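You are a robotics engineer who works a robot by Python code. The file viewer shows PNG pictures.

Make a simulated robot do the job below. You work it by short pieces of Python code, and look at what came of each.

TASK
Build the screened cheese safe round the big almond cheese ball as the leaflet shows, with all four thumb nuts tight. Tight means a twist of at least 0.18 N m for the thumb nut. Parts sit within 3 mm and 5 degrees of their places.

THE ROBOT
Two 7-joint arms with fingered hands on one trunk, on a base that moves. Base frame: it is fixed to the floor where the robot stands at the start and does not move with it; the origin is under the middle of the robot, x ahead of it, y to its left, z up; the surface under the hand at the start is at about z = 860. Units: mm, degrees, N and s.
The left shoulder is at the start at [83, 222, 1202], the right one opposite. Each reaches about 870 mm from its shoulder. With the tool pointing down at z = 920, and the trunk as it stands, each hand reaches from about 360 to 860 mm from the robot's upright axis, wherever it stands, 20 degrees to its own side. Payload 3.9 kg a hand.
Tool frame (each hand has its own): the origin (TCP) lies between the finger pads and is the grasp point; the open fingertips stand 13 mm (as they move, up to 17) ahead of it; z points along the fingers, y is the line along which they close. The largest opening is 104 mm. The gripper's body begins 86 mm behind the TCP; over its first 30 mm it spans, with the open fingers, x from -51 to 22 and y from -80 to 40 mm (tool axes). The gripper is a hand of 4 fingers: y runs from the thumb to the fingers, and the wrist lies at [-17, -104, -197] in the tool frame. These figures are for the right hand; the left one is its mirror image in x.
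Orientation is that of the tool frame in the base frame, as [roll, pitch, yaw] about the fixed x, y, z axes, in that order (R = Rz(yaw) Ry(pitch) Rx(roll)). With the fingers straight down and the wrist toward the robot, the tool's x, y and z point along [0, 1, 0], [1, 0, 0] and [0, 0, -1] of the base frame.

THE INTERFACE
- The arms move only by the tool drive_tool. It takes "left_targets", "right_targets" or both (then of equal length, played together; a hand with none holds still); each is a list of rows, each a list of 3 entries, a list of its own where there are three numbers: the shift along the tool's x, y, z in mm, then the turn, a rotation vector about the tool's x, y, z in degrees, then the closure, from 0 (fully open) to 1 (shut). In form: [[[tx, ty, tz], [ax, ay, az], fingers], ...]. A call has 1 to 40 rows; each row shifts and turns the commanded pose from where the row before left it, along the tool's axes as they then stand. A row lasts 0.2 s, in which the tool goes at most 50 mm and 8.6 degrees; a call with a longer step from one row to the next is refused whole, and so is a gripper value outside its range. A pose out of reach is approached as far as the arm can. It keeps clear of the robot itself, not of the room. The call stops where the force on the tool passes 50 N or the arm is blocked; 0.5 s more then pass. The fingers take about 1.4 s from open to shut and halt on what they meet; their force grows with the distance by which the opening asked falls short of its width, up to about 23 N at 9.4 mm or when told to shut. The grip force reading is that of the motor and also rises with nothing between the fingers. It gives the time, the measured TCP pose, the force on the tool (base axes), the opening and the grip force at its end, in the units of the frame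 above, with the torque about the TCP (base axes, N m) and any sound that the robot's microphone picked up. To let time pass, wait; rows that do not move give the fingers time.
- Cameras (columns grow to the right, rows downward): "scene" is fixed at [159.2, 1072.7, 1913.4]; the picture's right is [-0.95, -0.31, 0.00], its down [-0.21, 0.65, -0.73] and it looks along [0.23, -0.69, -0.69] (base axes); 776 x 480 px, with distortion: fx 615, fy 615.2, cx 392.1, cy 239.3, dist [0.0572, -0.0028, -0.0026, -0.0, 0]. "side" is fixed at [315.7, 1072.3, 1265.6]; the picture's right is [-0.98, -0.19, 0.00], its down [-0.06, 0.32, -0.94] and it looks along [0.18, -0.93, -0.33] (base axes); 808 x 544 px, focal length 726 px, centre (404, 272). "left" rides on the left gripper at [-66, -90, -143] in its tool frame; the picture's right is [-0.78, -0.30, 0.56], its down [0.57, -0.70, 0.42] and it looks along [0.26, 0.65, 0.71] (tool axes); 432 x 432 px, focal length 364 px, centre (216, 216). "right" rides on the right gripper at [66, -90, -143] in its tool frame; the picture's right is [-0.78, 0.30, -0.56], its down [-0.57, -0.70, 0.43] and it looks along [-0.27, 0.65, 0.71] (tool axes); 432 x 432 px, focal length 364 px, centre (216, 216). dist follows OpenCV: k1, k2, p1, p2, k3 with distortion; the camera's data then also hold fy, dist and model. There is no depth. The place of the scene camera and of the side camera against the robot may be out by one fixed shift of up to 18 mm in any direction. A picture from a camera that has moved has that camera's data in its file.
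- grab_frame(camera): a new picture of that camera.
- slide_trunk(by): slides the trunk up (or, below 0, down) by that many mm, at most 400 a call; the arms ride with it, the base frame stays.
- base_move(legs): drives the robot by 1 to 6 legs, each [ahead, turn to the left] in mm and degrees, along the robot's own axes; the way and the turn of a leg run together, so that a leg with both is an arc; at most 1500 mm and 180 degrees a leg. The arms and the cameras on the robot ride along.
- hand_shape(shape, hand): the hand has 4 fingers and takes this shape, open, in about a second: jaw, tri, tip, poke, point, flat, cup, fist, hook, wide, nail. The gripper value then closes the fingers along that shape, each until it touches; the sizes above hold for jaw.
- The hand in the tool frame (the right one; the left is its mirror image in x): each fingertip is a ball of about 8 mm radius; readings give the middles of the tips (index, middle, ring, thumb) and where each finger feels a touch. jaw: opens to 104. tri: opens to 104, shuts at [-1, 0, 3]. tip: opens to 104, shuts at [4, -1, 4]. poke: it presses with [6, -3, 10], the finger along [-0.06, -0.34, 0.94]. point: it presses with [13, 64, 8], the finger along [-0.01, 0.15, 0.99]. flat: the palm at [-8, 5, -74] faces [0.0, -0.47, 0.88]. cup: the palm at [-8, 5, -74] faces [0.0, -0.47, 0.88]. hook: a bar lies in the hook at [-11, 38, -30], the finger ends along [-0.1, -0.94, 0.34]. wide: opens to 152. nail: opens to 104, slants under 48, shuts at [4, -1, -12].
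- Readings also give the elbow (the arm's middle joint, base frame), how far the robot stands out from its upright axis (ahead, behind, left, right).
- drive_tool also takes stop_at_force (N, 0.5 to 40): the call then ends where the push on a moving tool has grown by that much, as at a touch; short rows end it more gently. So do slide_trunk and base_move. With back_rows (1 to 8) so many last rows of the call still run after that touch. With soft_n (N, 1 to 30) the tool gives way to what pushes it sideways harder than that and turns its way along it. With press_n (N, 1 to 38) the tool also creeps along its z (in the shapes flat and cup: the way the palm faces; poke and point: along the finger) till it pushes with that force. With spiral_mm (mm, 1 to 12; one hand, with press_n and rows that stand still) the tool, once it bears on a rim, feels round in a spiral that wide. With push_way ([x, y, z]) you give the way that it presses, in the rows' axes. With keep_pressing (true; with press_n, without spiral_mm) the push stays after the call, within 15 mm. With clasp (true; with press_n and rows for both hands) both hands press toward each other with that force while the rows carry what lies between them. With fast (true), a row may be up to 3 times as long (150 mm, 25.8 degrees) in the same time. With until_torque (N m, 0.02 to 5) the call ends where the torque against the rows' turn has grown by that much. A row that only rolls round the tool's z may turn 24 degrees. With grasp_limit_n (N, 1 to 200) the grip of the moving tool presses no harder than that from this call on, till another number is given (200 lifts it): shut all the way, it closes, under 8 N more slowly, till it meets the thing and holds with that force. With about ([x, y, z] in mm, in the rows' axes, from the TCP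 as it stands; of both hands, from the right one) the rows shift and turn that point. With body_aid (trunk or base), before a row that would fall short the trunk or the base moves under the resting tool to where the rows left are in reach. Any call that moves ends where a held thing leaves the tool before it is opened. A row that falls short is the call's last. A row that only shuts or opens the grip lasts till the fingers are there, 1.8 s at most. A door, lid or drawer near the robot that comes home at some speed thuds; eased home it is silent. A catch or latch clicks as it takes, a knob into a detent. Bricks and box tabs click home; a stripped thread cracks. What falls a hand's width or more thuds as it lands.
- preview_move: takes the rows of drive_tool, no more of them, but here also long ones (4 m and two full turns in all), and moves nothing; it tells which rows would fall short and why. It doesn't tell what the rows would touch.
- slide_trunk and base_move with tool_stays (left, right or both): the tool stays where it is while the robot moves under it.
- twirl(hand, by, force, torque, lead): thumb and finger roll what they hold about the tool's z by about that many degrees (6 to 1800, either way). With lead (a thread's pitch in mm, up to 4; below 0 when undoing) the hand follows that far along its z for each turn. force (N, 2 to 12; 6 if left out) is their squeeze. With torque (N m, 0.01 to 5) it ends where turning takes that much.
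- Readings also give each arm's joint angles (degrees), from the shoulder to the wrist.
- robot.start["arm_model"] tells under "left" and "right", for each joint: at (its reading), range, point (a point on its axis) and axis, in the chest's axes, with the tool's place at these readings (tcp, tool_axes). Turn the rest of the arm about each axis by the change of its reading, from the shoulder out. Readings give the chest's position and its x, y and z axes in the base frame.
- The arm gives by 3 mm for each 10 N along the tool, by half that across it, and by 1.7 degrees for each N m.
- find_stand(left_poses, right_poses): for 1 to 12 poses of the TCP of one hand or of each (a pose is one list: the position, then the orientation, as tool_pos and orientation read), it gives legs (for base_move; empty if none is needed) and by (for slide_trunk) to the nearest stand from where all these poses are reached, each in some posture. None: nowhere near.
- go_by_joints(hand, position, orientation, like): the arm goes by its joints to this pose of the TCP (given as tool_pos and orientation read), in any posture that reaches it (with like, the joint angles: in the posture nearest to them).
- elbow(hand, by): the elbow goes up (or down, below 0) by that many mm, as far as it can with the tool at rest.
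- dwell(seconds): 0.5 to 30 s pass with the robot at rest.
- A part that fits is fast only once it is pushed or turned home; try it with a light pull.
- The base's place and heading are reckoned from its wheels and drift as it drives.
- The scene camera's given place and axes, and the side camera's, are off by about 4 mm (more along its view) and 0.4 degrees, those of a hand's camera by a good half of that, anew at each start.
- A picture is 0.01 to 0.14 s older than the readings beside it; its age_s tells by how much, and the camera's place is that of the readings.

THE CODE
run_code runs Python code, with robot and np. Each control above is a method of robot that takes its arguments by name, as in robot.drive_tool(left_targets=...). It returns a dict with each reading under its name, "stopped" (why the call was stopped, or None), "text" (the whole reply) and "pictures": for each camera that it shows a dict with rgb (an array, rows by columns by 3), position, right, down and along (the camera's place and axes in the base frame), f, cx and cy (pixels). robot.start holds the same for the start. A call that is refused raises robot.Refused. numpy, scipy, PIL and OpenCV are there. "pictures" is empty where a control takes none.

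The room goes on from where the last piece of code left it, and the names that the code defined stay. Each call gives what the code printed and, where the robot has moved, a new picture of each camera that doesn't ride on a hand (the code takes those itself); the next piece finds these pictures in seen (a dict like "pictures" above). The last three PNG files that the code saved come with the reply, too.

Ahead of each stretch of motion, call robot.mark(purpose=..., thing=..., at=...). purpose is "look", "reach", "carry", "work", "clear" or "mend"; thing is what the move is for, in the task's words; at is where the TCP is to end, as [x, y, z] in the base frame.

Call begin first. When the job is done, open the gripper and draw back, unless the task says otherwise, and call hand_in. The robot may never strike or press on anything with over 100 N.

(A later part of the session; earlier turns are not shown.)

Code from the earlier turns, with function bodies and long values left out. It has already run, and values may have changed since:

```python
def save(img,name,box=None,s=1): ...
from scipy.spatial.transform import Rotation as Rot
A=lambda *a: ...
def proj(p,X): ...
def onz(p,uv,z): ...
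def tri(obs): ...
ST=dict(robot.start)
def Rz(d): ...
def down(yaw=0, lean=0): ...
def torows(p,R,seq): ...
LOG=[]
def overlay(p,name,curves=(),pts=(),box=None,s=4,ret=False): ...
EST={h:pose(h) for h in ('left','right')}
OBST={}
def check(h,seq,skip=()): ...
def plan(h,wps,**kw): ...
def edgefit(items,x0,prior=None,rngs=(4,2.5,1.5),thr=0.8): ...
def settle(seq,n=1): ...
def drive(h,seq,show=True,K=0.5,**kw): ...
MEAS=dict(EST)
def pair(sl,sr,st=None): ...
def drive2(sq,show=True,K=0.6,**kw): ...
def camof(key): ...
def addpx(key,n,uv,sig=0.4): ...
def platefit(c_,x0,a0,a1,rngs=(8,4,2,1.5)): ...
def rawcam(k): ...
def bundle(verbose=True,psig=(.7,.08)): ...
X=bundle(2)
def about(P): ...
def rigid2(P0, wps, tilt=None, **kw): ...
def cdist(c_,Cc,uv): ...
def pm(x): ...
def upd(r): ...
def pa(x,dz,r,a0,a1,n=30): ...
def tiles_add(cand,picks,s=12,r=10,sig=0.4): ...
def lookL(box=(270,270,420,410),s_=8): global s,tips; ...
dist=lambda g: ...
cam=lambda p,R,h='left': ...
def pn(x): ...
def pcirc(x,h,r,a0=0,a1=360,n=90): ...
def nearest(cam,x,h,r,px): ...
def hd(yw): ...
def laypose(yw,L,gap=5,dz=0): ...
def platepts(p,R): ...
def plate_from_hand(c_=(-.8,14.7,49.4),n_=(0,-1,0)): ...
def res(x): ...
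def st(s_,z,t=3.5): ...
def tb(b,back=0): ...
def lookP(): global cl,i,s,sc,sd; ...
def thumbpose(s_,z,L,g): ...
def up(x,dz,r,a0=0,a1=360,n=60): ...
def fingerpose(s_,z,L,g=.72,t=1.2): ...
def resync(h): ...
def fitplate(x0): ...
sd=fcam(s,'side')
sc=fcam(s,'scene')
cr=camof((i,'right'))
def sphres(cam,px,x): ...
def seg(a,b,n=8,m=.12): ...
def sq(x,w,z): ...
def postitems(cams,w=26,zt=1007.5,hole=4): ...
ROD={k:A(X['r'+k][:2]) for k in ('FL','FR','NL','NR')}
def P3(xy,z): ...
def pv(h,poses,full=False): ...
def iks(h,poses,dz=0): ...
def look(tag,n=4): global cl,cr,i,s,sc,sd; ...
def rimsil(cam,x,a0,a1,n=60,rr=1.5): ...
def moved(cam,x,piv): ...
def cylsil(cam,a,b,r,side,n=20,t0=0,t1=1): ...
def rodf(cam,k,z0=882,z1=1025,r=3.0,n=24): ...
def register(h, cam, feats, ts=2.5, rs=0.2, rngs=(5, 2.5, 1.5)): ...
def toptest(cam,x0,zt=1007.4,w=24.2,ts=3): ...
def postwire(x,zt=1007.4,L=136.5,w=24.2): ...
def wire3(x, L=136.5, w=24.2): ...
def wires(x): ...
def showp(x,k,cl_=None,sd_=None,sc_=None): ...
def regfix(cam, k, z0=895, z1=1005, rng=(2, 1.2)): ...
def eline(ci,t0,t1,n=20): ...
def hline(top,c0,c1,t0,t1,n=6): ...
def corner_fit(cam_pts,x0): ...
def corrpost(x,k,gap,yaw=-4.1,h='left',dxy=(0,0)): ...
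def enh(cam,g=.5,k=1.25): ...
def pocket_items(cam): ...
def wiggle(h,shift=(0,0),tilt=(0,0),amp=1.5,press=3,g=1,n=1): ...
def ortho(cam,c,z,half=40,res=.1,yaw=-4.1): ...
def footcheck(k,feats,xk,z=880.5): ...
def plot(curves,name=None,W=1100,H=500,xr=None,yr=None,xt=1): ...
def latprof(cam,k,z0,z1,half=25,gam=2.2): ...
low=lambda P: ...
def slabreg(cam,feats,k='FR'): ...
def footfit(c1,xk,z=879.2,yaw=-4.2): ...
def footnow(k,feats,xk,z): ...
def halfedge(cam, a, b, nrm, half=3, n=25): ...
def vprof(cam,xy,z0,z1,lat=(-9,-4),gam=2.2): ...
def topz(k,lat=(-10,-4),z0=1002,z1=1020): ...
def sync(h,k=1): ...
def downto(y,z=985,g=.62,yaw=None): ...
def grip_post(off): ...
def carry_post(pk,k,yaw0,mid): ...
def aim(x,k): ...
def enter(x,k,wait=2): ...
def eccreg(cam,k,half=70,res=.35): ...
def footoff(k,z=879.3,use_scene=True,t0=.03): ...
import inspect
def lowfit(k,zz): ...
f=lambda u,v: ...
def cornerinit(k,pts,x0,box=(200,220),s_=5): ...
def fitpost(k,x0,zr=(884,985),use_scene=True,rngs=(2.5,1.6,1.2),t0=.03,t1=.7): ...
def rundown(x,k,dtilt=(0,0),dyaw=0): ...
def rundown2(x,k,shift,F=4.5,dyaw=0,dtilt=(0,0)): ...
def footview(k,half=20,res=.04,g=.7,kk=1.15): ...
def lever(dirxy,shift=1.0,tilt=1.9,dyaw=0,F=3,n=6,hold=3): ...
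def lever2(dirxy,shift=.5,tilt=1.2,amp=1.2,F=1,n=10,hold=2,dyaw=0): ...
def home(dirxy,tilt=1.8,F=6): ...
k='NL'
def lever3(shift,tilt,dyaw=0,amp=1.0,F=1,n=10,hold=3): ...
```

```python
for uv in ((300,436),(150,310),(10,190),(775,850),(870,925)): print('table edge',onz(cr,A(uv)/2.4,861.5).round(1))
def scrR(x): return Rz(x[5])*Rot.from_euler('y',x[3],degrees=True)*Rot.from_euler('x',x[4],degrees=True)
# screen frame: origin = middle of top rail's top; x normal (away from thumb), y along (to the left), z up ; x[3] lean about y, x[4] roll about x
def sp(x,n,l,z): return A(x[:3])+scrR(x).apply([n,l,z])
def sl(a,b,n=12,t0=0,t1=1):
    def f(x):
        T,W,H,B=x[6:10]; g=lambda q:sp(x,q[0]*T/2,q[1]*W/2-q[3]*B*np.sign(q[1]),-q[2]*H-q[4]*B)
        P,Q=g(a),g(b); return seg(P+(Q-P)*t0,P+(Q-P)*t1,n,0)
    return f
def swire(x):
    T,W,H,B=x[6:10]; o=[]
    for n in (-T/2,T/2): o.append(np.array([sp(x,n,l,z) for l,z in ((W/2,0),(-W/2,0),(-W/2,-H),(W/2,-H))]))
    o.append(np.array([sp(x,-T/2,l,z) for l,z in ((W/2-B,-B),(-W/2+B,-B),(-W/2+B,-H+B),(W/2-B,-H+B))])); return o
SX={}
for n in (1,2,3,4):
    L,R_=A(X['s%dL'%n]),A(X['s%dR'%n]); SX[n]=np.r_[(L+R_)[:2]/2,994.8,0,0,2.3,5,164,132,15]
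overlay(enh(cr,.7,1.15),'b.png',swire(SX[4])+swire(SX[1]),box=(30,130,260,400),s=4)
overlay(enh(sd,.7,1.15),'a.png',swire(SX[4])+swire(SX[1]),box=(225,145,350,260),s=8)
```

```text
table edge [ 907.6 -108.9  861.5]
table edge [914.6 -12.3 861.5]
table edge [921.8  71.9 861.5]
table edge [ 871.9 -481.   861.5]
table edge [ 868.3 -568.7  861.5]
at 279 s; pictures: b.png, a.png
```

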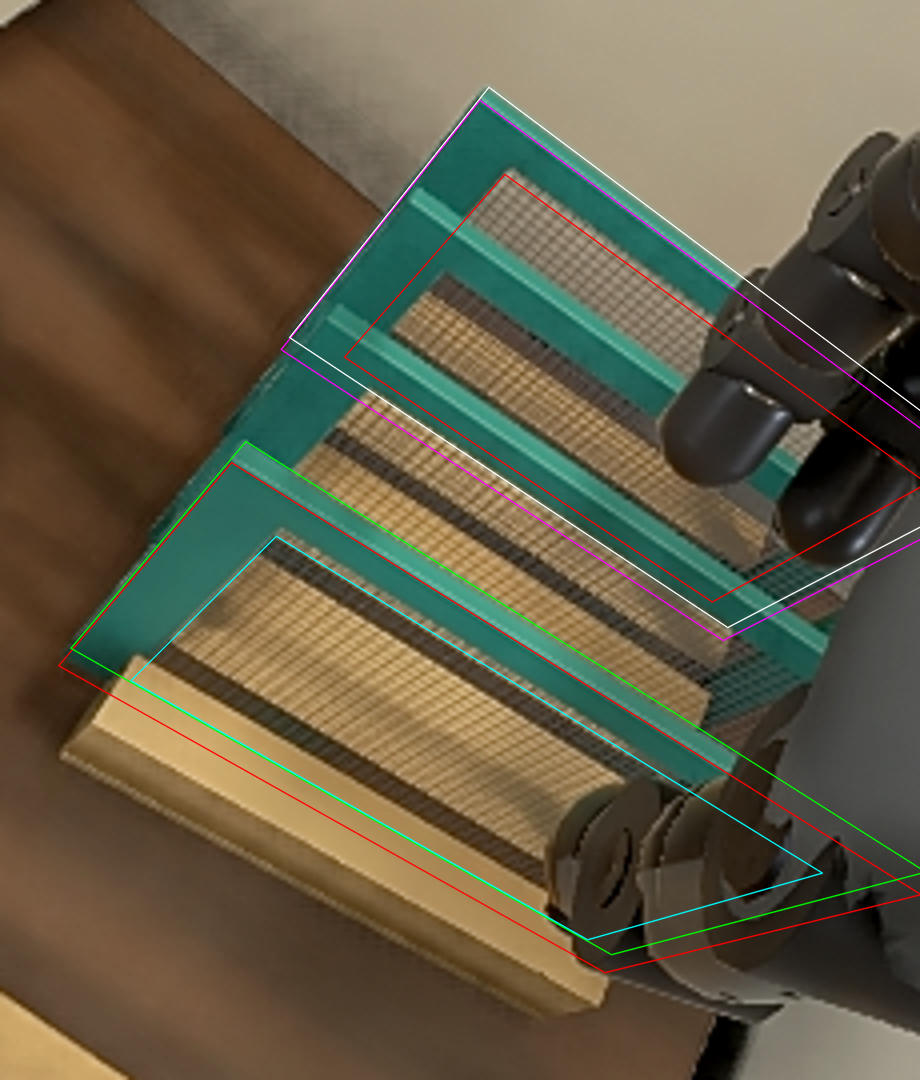

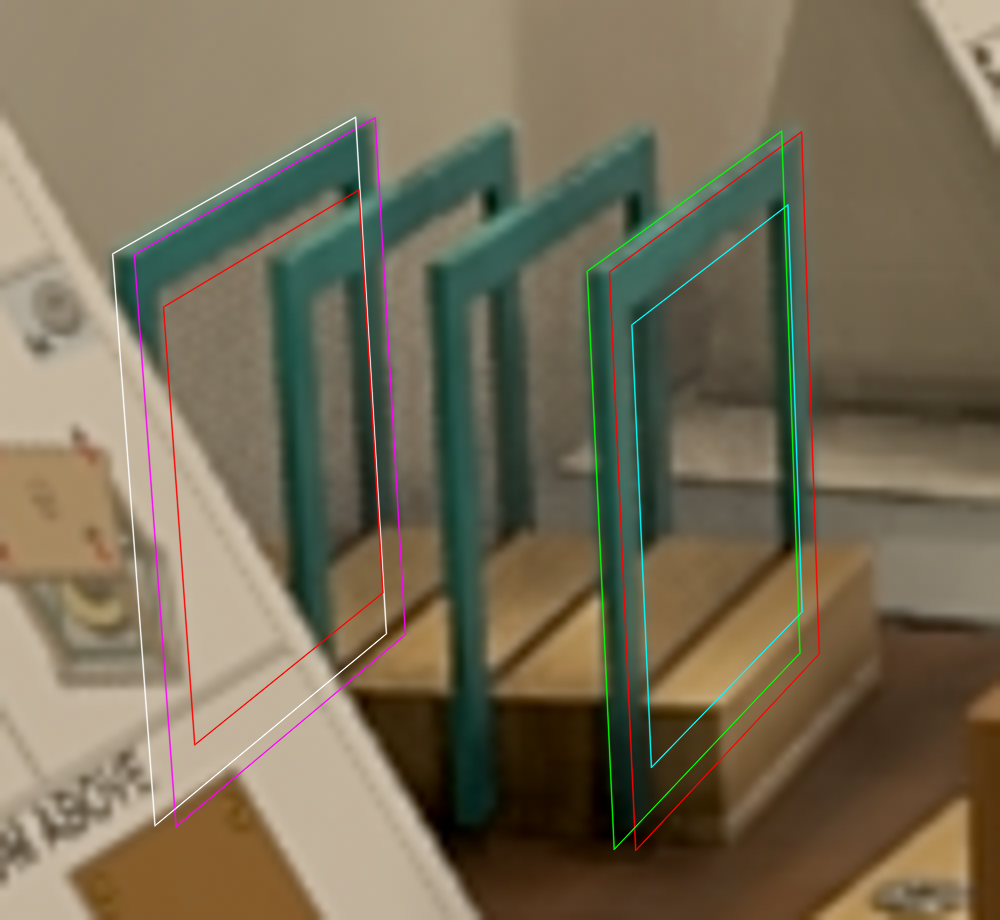

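```python
print(len(LOG), LOG[0].keys() if isinstance(LOG[0],dict) else type(LOG[0]))
P=A([925,-30,960]); ims=[]; last=None
for j,s_ in enumerate(LOG):
    for h in ('left','right'):
        try: c=camof((j,h))
        except Exception as e: continue
        uv=np.ravel(proj(c,P)); dd=(P-c['position'])@A(c['along'])
        if dd>0 and (uv>20).all() and (uv<412).all():
            if not any(np.linalg.norm(c['position']-q[2])<25 for q in ims): ims.append((j,h,c['position'])); print(j,h,s_.get('tag') if isinstance(s_,dict) else '',c['position'].round(),uv.round())
```

```text
97 dict_keys(['tag', 'L', 'R', 'tipsL', 'tipsR', 'scene', 'side', 'left', 'right'])
0 right start [ 459. -190. 1303.] [86. 20.]
1 left up [ 480.  173. 1417.] [397.  62.]
1 right up [ 460. -190. 1453.] [59. 93.]
2 right turned [ 497.  -15. 1453.] [197. 231.]
26 right over fallen plate [ 484. -104. 1274.] [332. 282.]
33 left plate over disc [241. 100. 960.] [386. 194.]
34 left plate on disc [226. 104. 902.] [376. 179.]
35 left plate on disc [199. 106. 922.] [351. 151.]
39 left plate free [ 236.   97. 1135.] [262.  34.]
39 right plate free [ 485. -105. 1394.] [274. 303.]
44 right ball placed [ 606. -108. 1236.] [109.  79.]
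47 left p1 over FR [ 436.   -7. 1299.] [240.  90.]
49 left p1 in [ 431.  -14. 1271.] [226.  78.]
57 left foot [ 427.   -4. 1131.] [172.  20.]
67 left p4 over NR [ 257.    7. 1296.] [207.  41.]
69 left in NR [ 244.    3. 1266.] [203.  43.]
at 279 s; pictures: none, as the robot has not moved
```

```python
o=[enh(camof((j,'right')),.8,1.1)['rgb'] for j in (2,26,39,44)]
im=np.vstack([np.hstack(o[:2]),np.hstack(o[2:])]); save(im,'a.png',s=1.3)
```

```text
at 279 s; pictures: a.png
```

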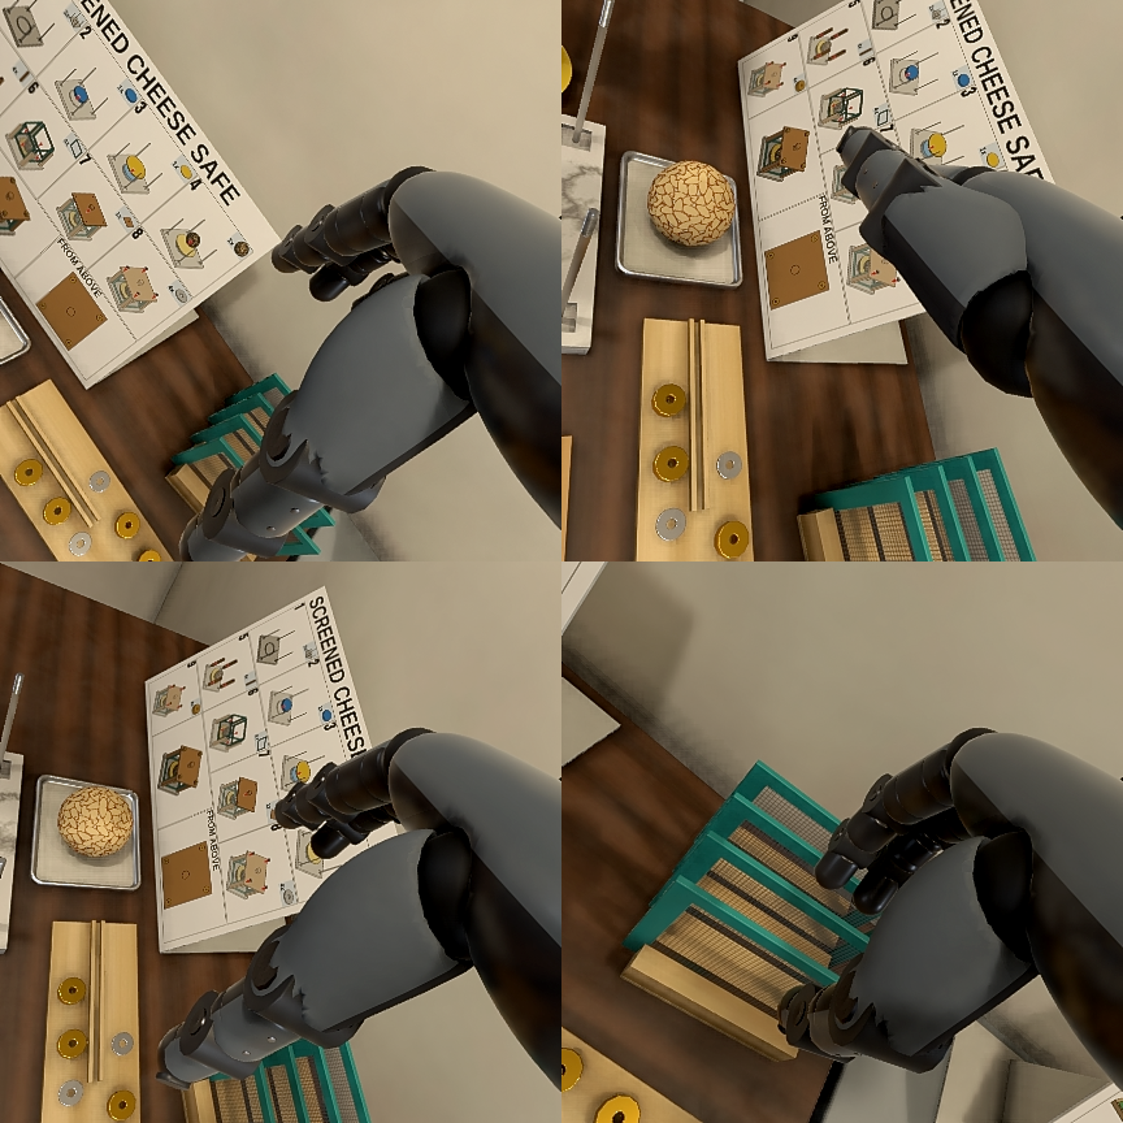

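```python
o=[enh(camof((j,h)),.8,1.1)['rgb'] for j,h in ((0,'right'),(1,'right'),(47,'left'),(57,'left'))]
im=np.vstack([np.hstack(o[:2]),np.hstack(o[2:])]); save(im,'a.png',s=1.3)
save(enh(sc,.8,1.1)['rgb'],'b.png',box=(0,240,400,480),s=2.5)
```

```text
at 279 s; pictures: a.png, b.png
```

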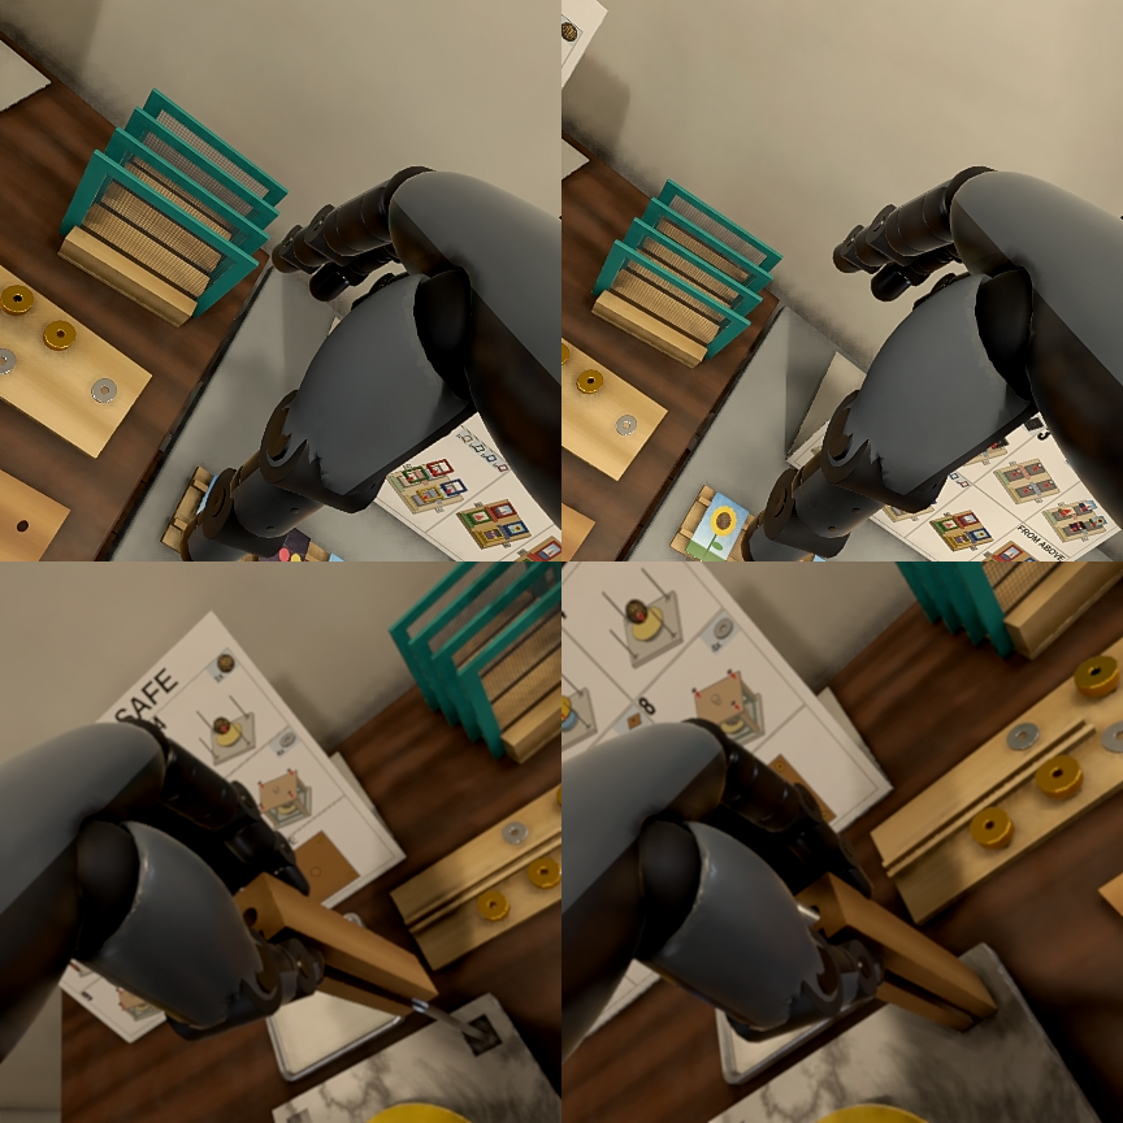

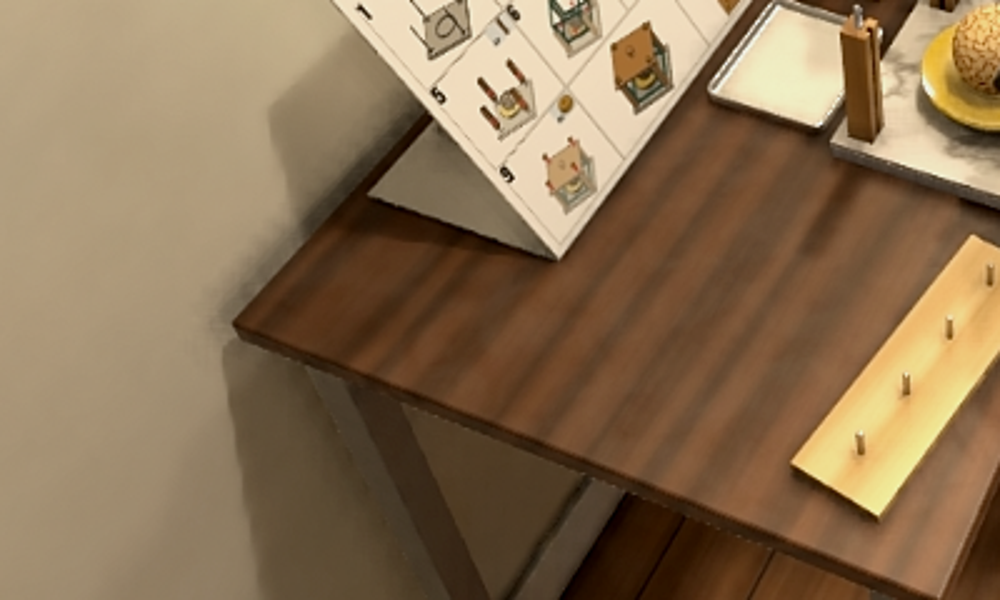

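```python
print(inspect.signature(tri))
def tri2(obs):
    Am=np.zeros((3,3)); b=np.zeros(3)
    for c,uv in obs:
        d=onz(c,uv,0)-c['position']; d/=np.linalg.norm(d); M=np.eye(3)-np.outer(d,d); Am+=M; b+=M@c['position']
    P=np.linalg.solve(Am,b); return P,[(np.ravel(proj(c,P))-A(uv)).round(1).tolist() for c,uv in obs]
P,e=tri2([(camof((1,'right')),(52.6,70.8)),(cr,(243/2.4,95/2.4))]); print(P,e)
for uv in ((625,495),(557,597)): print(onz(sc,(uv[0]/2.5,240+uv[1]/2.5),0))
print('table corner',onz(sc,(233/2.5,240+324/2.5),861.5))
```

```text
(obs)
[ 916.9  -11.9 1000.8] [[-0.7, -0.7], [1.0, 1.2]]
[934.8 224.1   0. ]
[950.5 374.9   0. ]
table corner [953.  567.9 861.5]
at 279 s; pictures: none, as the robot has not moved
```

```python
robot.mark(purpose='clear',thing='post',at=[230,440,1060])
p0,R0=EST['left']; pr=p0+A([0,-1.2,1])
r=drive('left',[(pr,R0,.8),(pr,R0,.7),(pr+A([0,0,2]),R0,.62)],K=0,show=False)
OBST['postNL']=(P3(ROD['NL'],875),P3(ROD['NL'],1000),17)
wl=[(pr+A([0,0,100]),down(-8),.6),(A([300,350,1085]),down(-15),.6),(A([240,450,1050]),down(-20),.6)]
sl_=plan('left',wl,v=35,acc=12,rad=25)
resync('right')
Rs=down(2.4,10); t1=P3(SX[1],1025)+Rs.apply([1,0,0])
wr=[(t1+A([-45,0,30]),Rs,.85),(t1,Rs,.85)]
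sr_=plan('right',wr,v=22,acc=8,rad=25)
print(check('left',sl_,('rodNL','postNL')),check('right',sr_))
sq_=pair(sl_,sr_); sq_={h:settle(v,1) for h,v in sq_.items()}
tx=robot.preview_move(left_targets=torows(*EST['left'],sq_['left']),right_targets=torows(*EST['right'],sq_['right']))['text']; print(tx,len(sq_['left']))
print([np.round(q[0]).tolist() for q in sq_['left'][:6]])
```

```text
({'upper': (330, 'other_upper'), 'fore': (223, 'rodNR'), 'hand': (158, 'ball'), 'cam': (148, 'rodNR')}, np.float64(0.2), array([ -24.,   30.,   18.,  107., -113.,   70.,  121.])) ({'upper': (326, 'rodNR'), 'fore': (160, 'scr4'), 'hand': (96, 'scr3'), 'cam': (125, 'scr4')}, np.float64(0.0), array([ 35.,  31., -14.,  43.,  19., -32.,  24.]))
every row is in reach
left fingertips at the last pose, as now bent (base frame): [[262.0, 434.0, 1042.0], [269.0, 452.0, 1042.0], [243.0, 482.0, 1100.0], [213.0, 461.0, 1044.0]]
right fingertips at the last pose, as now bent (base frame): [[878.0, -183.0, 1026.0], [878.0, -203.0, 1026.0], [834.0, -224.0, 1077.0], [821.0, -194.0, 1017.0]] 14
[[359.0, 246.0, 988.0], [359.0, 246.0, 1008.0], [359.0, 246.0, 1039.0], [357.0, 249.0, 1069.0], [345.0, 271.0, 1080.0], [328.0, 300.0, 1082.0]]
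at 280 s; pictures: scene, side
```

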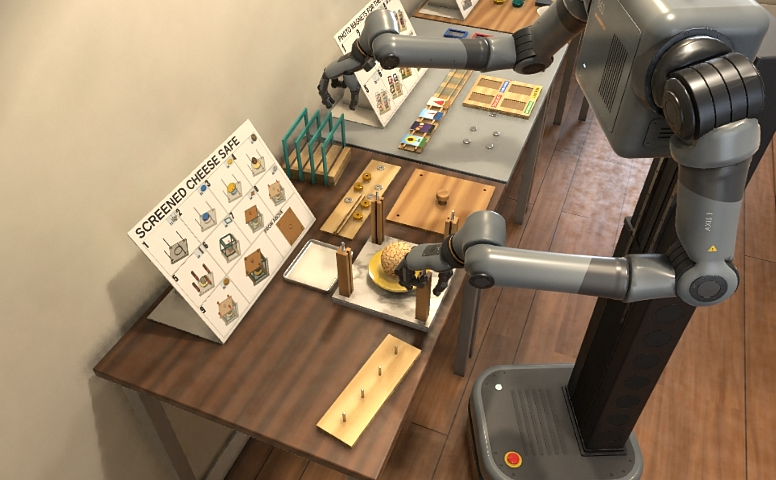

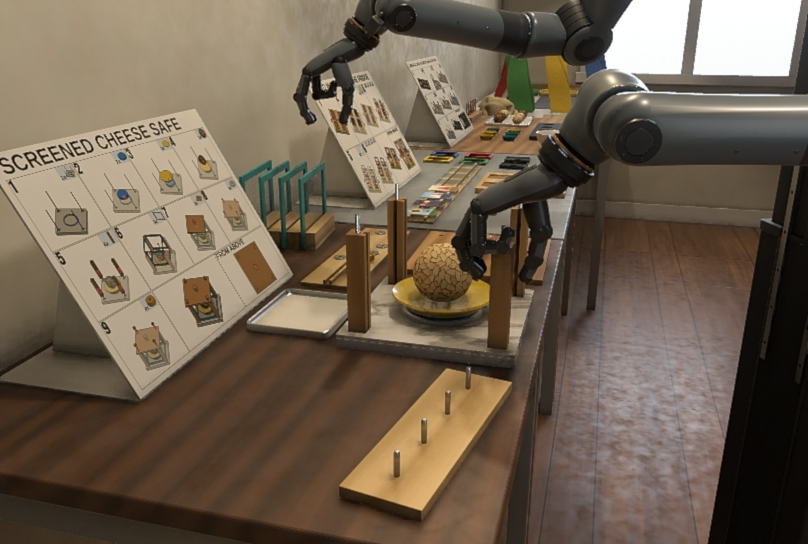

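```python
robot.mark(purpose='reach',thing='screen',at=[848,-194,991])
r=drive2(sq_,K=0)
look('hover s1',6)
for kk in ('FL','FR','NL','NR'):
    z,pr_=topz(kk); print(kk,np.c_[z,pr_][50:150:10].round(3).tolist())
overlay(enh(cr,.7,1.15),'b.png',swire(SX[1])+swire(SX[2]),s=2.5)
overlay(enh(sd,.7,1.15),'a.png',[np.array(sq(np.r_[ROD[kk],-4.1],24,1010)) for kk in ROD],box=(225,100,550,370),s=3.5)
```

```text
t 283.3 stopped: None
  left [239.5, 450.6, 1046.8] [180.0, 0.1, 70.1] F [-0.8, 0.1, -0.1] T [-0.03, 0.03, 0.04] w 41.3 g 0.0 el [-152.7, 337.0, 1229.0] q [-23.4, 29.4, 18.6, 106.1, -113.8, 70.8, 120.1]
  right [849.0, -193.3, 1025.9] [169.8, -0.1, 92.8] F [0.7, -0.5, 0.0] T [-0.02, 0.03, -0.01] w 17.4 g 0.1 el [374.3, -230.3, 1280.4] q [35.1, 31.1, -13.2, 42.6, 19.9, -32.0, 23.1]
    left joints allow a turn about the tool's z of : [330.0, -60.0]
    right joints allow a turn about the tool's z of : [50.0, -20.0]
   left fused [ 240.16  450.59 1047.24] meas-target [ 0.16  0.59 -2.76] [-0.14 -0.    0.16]
   right fused [ 848.7  -193.38 1025.1 ] meas-target [ 0.58 -0.78  0.1 ] [ 0.12 -0.13  0.31]
FL [[1007.0, 0.055], [1008.0, 0.058], [1009.0, 0.129], [1010.0, 0.237], [1011.0, 0.295], [1012.0, 0.319], [1013.0, 0.384], [1014.0, 0.369], [1015.0, 0.356], [1016.0, 0.305]]
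FR [[1007.0, 0.091], [1008.0, 0.105], [1009.0, 0.15], [1010.0, 0.247], [1011.0, 0.351], [1012.0, 0.391], [1013.0, 0.416], [1014.0, 0.437], [1015.0, 0.438], [1016.0, 0.406]]
NL [[1007.0, 0.058], [1008.0, 0.066], [1009.0, 0.157], [1010.0, 0.319], [1011.0, 0.379], [1012.0, 0.329], [1013.0, 0.288], [1014.0, 0.306], [1015.0, 0.346], [1016.0, 0.349]]
NR [[1007.0, 0.097], [1008.0, 0.099], [1009.0, 0.199], [1010.0, 0.351], [1011.0, 0.409], [1012.0, 0.416], [1013.0, 0.399], [1014.0, 0.383], [1015.0, 0.359], [1016.0, 0.335]]
at 283 s; pictures: scene, side, b.png, a.png
```

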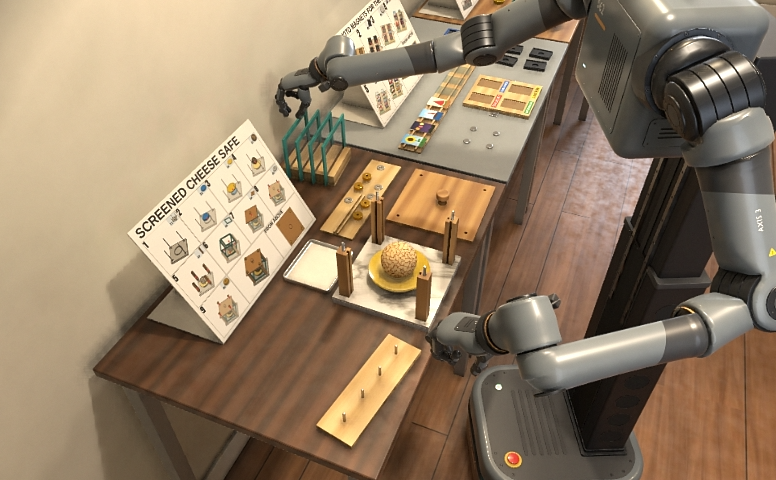

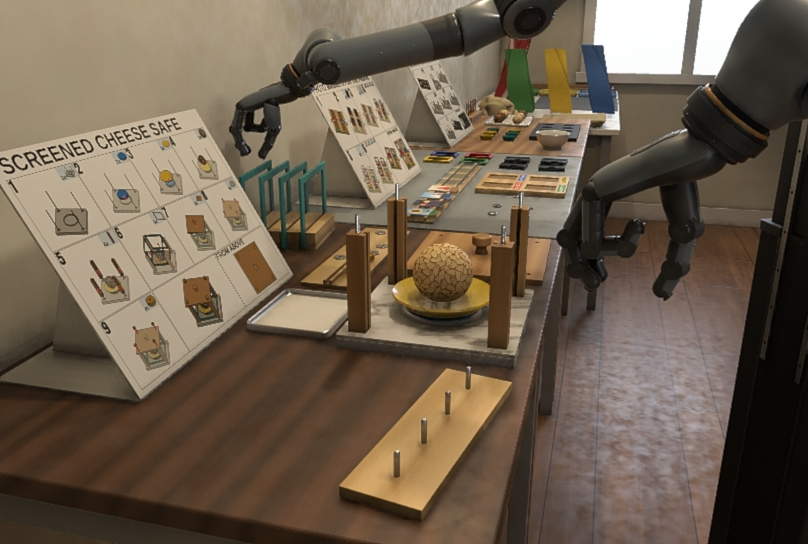

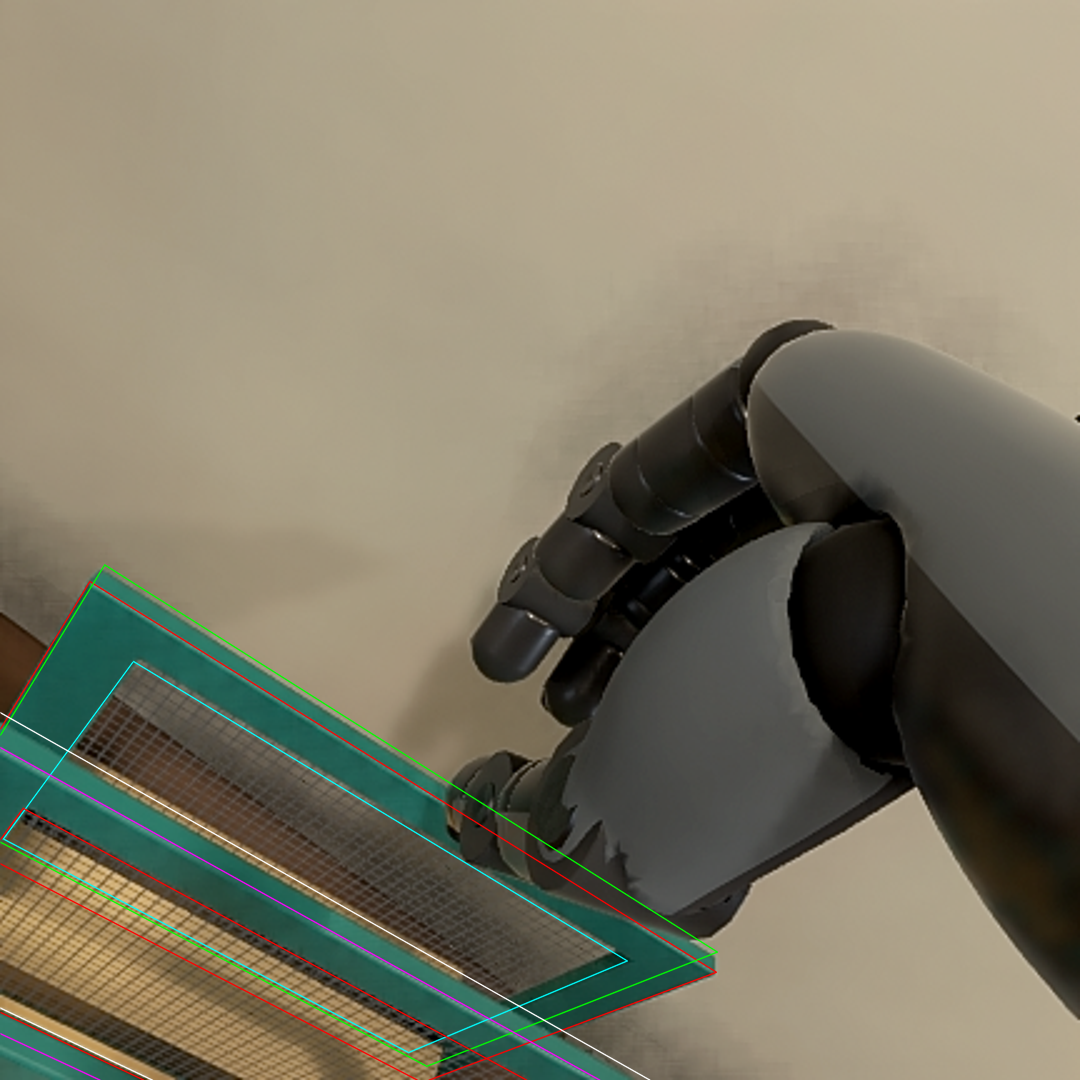

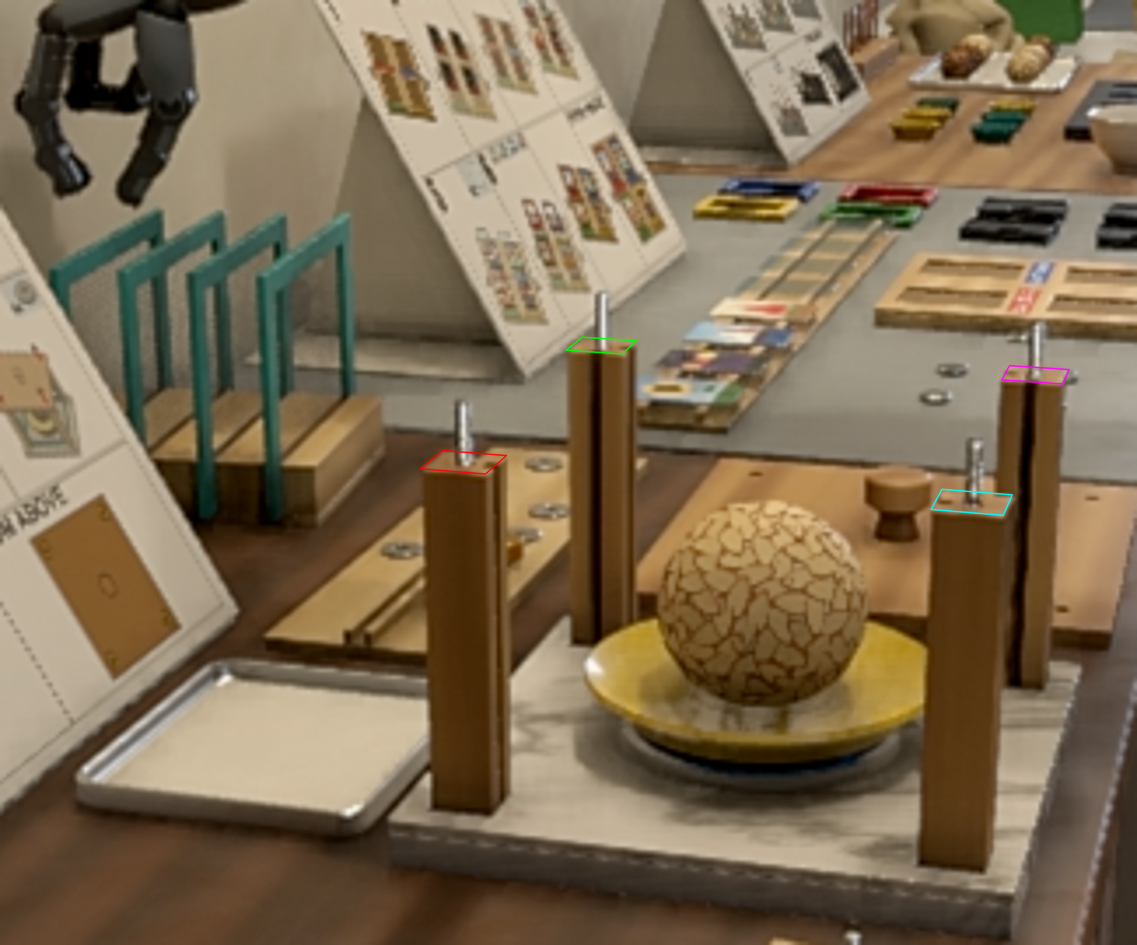

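```python
def scritems(c,toprng=(0.02,.45),side=.4):
    return [(c,sl((1,1,0,0,0),(1,-1,0,0,0),16,*toprng)),(c,sl((-1,1,0,0,0),(-1,-1,0,0,0),16,*toprng)),
            (c,sl((-1,1,0,1,1),(-1,-1,0,1,1),20,.03,.95)),(c,sl((-1,1,0,0,0),(-1,1,1,0,0),10,.02,side)),
            (c,sl((-1,1,0,1,1),(-1,1,1,1,0),8,.03,side*.7)),(c,sl((-1,-1,0,0,0),(-1,-1,1,0,0),10,.03,side)),(c,sl((1,-1,0,1,1),(1,-1,1,1,0),8,.05,side*.7)),
            (c,sl((-1,-1,0,0,0),(1,-1,0,0,0),3,.3,.7))]
it=scritems(cr,side=.35)+[(sd,sl((1,1,0,0,0),(1,-1,0,0,0),10,.05,.95)),(sd,sl((-1,1,0,1,1),(-1,-1,0,1,1),10,.05,.8)),(sc,sl((1,1,0,0,0),(1,-1,0,0,0),10,.05,.95)),(sc,sl((1,1,0,0,0),(1,1,1,0,0),10,.05,.6))]
x,e=edgefit(it,SX[1],prior=lambda x:A([(x[8]-130)/1,x[4]/.1]),rngs=(3,2,1.2)); print(x.round(2).tolist(),e,edgefit.sd.round(2).tolist())
print([round(float(np.median(((proj(c_,f(x))-E[0])*E[1]).sum(1))),2) for (c_,f),E in zip(it,edgefit.E)])
p,R=MEAS['right']; print('in tool',R.inv().apply(x[:3]-p), ST['right_fingertips'])
overlay(enh(cr,.7,1.15),'b.png',swire(x),box=(0,200,310,432),s=3.6)
```

```text
[846.04, -192.84, 996.19, -2.53, 0.0, 2.18, 4.53, 162.28, 130.0, 12.73] 0.14636140298312136 [0.4, 0.24, 0.51, 0.49, 0.05, 0.08, 0.12, 0.56, 0.5, 0.2]
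[0.1, -0.03, -0.04, -0.03, -2.87, -0.65, 0.68, -0.04, 0.15, -0.24, -0.24, 0.25]
in tool [ 0.6 -7.7 28. ] [[7.9, 14.7, 3.4], [-11.1, 16.2, 3.2], [-29.2, -7.1, -54.3], [-1.2, -17.1, 3.2]]
at 283 s; pictures: b.png
```

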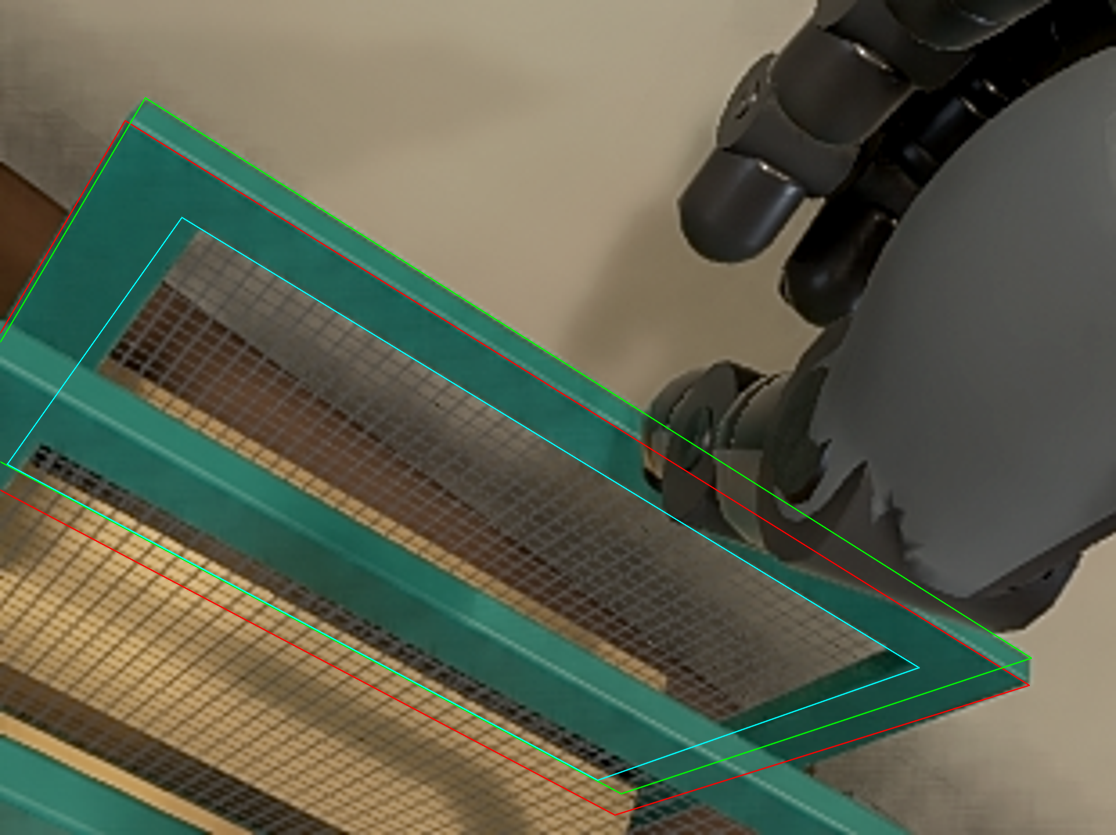

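```python
def sl(a,b,n=12,t0=0,t1=1):
    def f(x):
        T,W,H,B,Bs=x[6:11]; g=lambda q:sp(x,q[0]*T/2,q[1]*W/2-q[3]*Bs*np.sign(q[1]),-q[2]*H-q[4]*B)
        P,Q=g(a),g(b); return seg(P+(Q-P)*t0,P+(Q-P)*t1,n,0)
    return f
def swire(x):
    T,W,H,B,Bs=x[6:11]; o=[]
    for n in (-T/2,T/2): o.append(np.array([sp(x,n,l,z) for l,z in ((W/2,0),(-W/2,0),(-W/2,-H),(W/2,-H))]))
    o.append(np.array([sp(x,-T/2,l,z) for l,z in ((W/2-Bs,-B),(-W/2+Bs,-B),(-W/2+Bs,-H+B),(W/2-Bs,-H+B))])); return o
for n in SX: SX[n]=np.r_[SX[n][:6],4.6,163,130,13,15.3]
it=scritems(cr,side=.35)+[(sd,sl((1,1,0,0,0),(1,-1,0,0,0),10,.05,.95)),(sd,sl((-1,1,0,1,1),(-1,-1,0,1,1),10,.05,.8)),(sc,sl((1,1,0,0,0),(1,-1,0,0,0),10,.05,.95)),(sc,sl((1,1,0,0,0),(1,1,1,0,0),10,.05,.6))]
x,e=edgefit(it,np.r_[847,-193,995.5,0,0,2.2,SX[1][6:]],prior=lambda x:A([(x[8]-130)/1,x[4]/.1,x[3]/.5]),rngs=(3,2,1.2)); print(x.round(2).tolist(),e,edgefit.sd.round(2).tolist())
print([round(float(np.median(((proj(c_,f(x))-E[0])*E[1]).sum(1))),2) for (c_,f),E in zip(it,edgefit.E)])
p,R=MEAS['right']; print('in tool',R.inv().apply(x[:3]-p), ST['right_fingertips'])
overlay(enh(cr,.7,1.15),'b.png',swire(x),box=(0,200,310,432),s=3.6)
```

```text
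[846.64, -193.18, 995.35, -0.05, 0.0, 2.21, 4.56, 162.9, 130.0, 11.82, 15.46] 0.1264584520198091 [0.38, 0.23, 0.5, 0.24, 0.05, 0.08, 0.11, 0.56, 0.5, 0.17, 0.16]
[-0.05, 0.05, 0.04, 0.14, -0.31, 0.24, -0.49, -0.06, -0.04, -0.24, -0.26, 0.5]
in tool [ 0.2 -7.2 28.9] [[7.9, 14.7, 3.4], [-11.1, 16.2, 3.2], [-29.2, -7.1, -54.3], [-1.2, -17.1, 3.2]]
at 283 s; pictures: b.png
```

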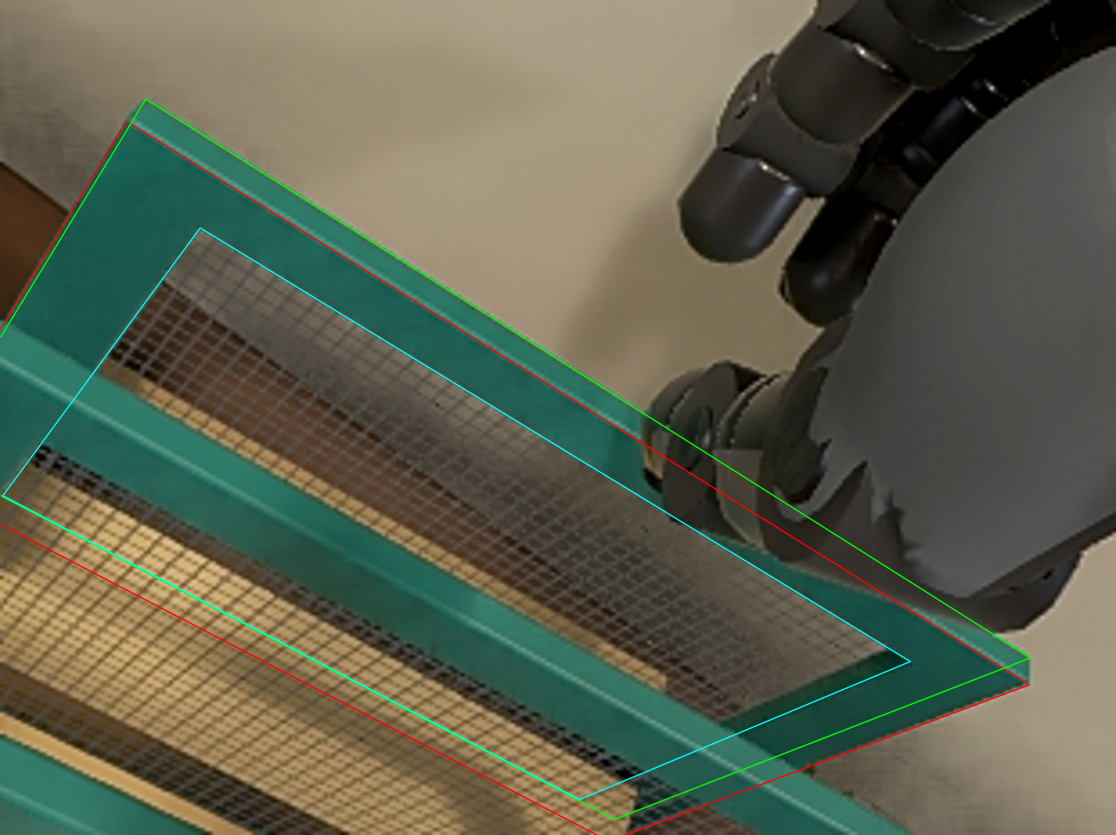

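```python
SD=A([4.6,163,130,11.9,15.5])
def astride(x,lean,g=.895,dx=0):
    Rg=down(x[5],lean); tgt=sp(x,dx,0,-6)-Rg.apply([-1.3,-.3,3.2])
    sync('right',1); p0,R0=EST['right']; h=p0[2]-tgt[2]
    seq=[(tgt+A([0,0,z]),Rg,g) for z in (h-3,h-8,h-13,15,10,6,2.5,0,0)]
    r=drive('right',seq,K=0,stop_at_force=3)
    look('at screen',6); y=scrfit0(x); return y
def scrfit0(x,side=.3,rngs=(3,2,1.2)):
    it=scritems(cr,toprng=(.02,.36),side=side); it[2]=(cr,sl((-1,1,0,1,1),(-1,-1,0,1,1),14,.03,.35)); it=it[:5]+[(cr,sl((-1,-1,0,0,0),(-1,-1,1,0,0),10,.2,.45))]
    y,e=edgefit([(c,(lambda f:lambda y:f(np.r_[y,SD]))(f)) for c,f in it],x[:6],prior=lambda y:A([y[4]/.1,y[3]/.5,(y[2]-995.3)/.6,(y[5]-x[5])/.3]),rngs=rngs); y=np.r_[y,SD]
    p,R=MEAS['right']; print(y[:6].round(2).tolist(),round(e,2),edgefit.sd.round(2).tolist(),'rail middle in tool',R.inv().apply(sp(y,0,0,-6)-p).round(2),ST['right_fingertips'])
    overlay(enh(cr,.7,1.15),'b.png',swire(y),box=(0,150,310,432),s=3.6); return y
y=astride(x,10,dx=.3)
save(enh(sd,.7,1.15)['rgb'],'a.png',box=(215,110,315,210),s=8)
```

```text
t 285.4 stopped: None
  right [846.7, -190.7, 992.0] [170.4, 0.2, 92.2] F [0.1, -0.2, -0.3] T [0.03, -0.04, -0.01] w 11.0 g 0.1 el [381.9, -207.6, 1287.3] q [39.0, 28.2, -14.9, 31.2, 19.9, -25.4, 22.8]
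    right joints allow a turn about the tool's z of : [30.0, -10.0]
  fused [ 845.73 -190.05  992.45] meas-target [-0.91  1.83 -0.1 ] [-0.08  0.38  0.01] rows 9
[846.97, -191.98, 995.2, 0.09, 0.01, 2.29] 0.09 [0.21, 0.07, 0.28, 0.28, 0.05, 0.12] rail middle in tool [-2.   0.6  3.4] [[7.7, 13.9, 4.3], [-11.4, 13.8, 4.3], [-29.2, -7.1, -54.3], [0.7, -13.8, 3.0]]
at 285 s; pictures: scene, side, b.png, a.png
```

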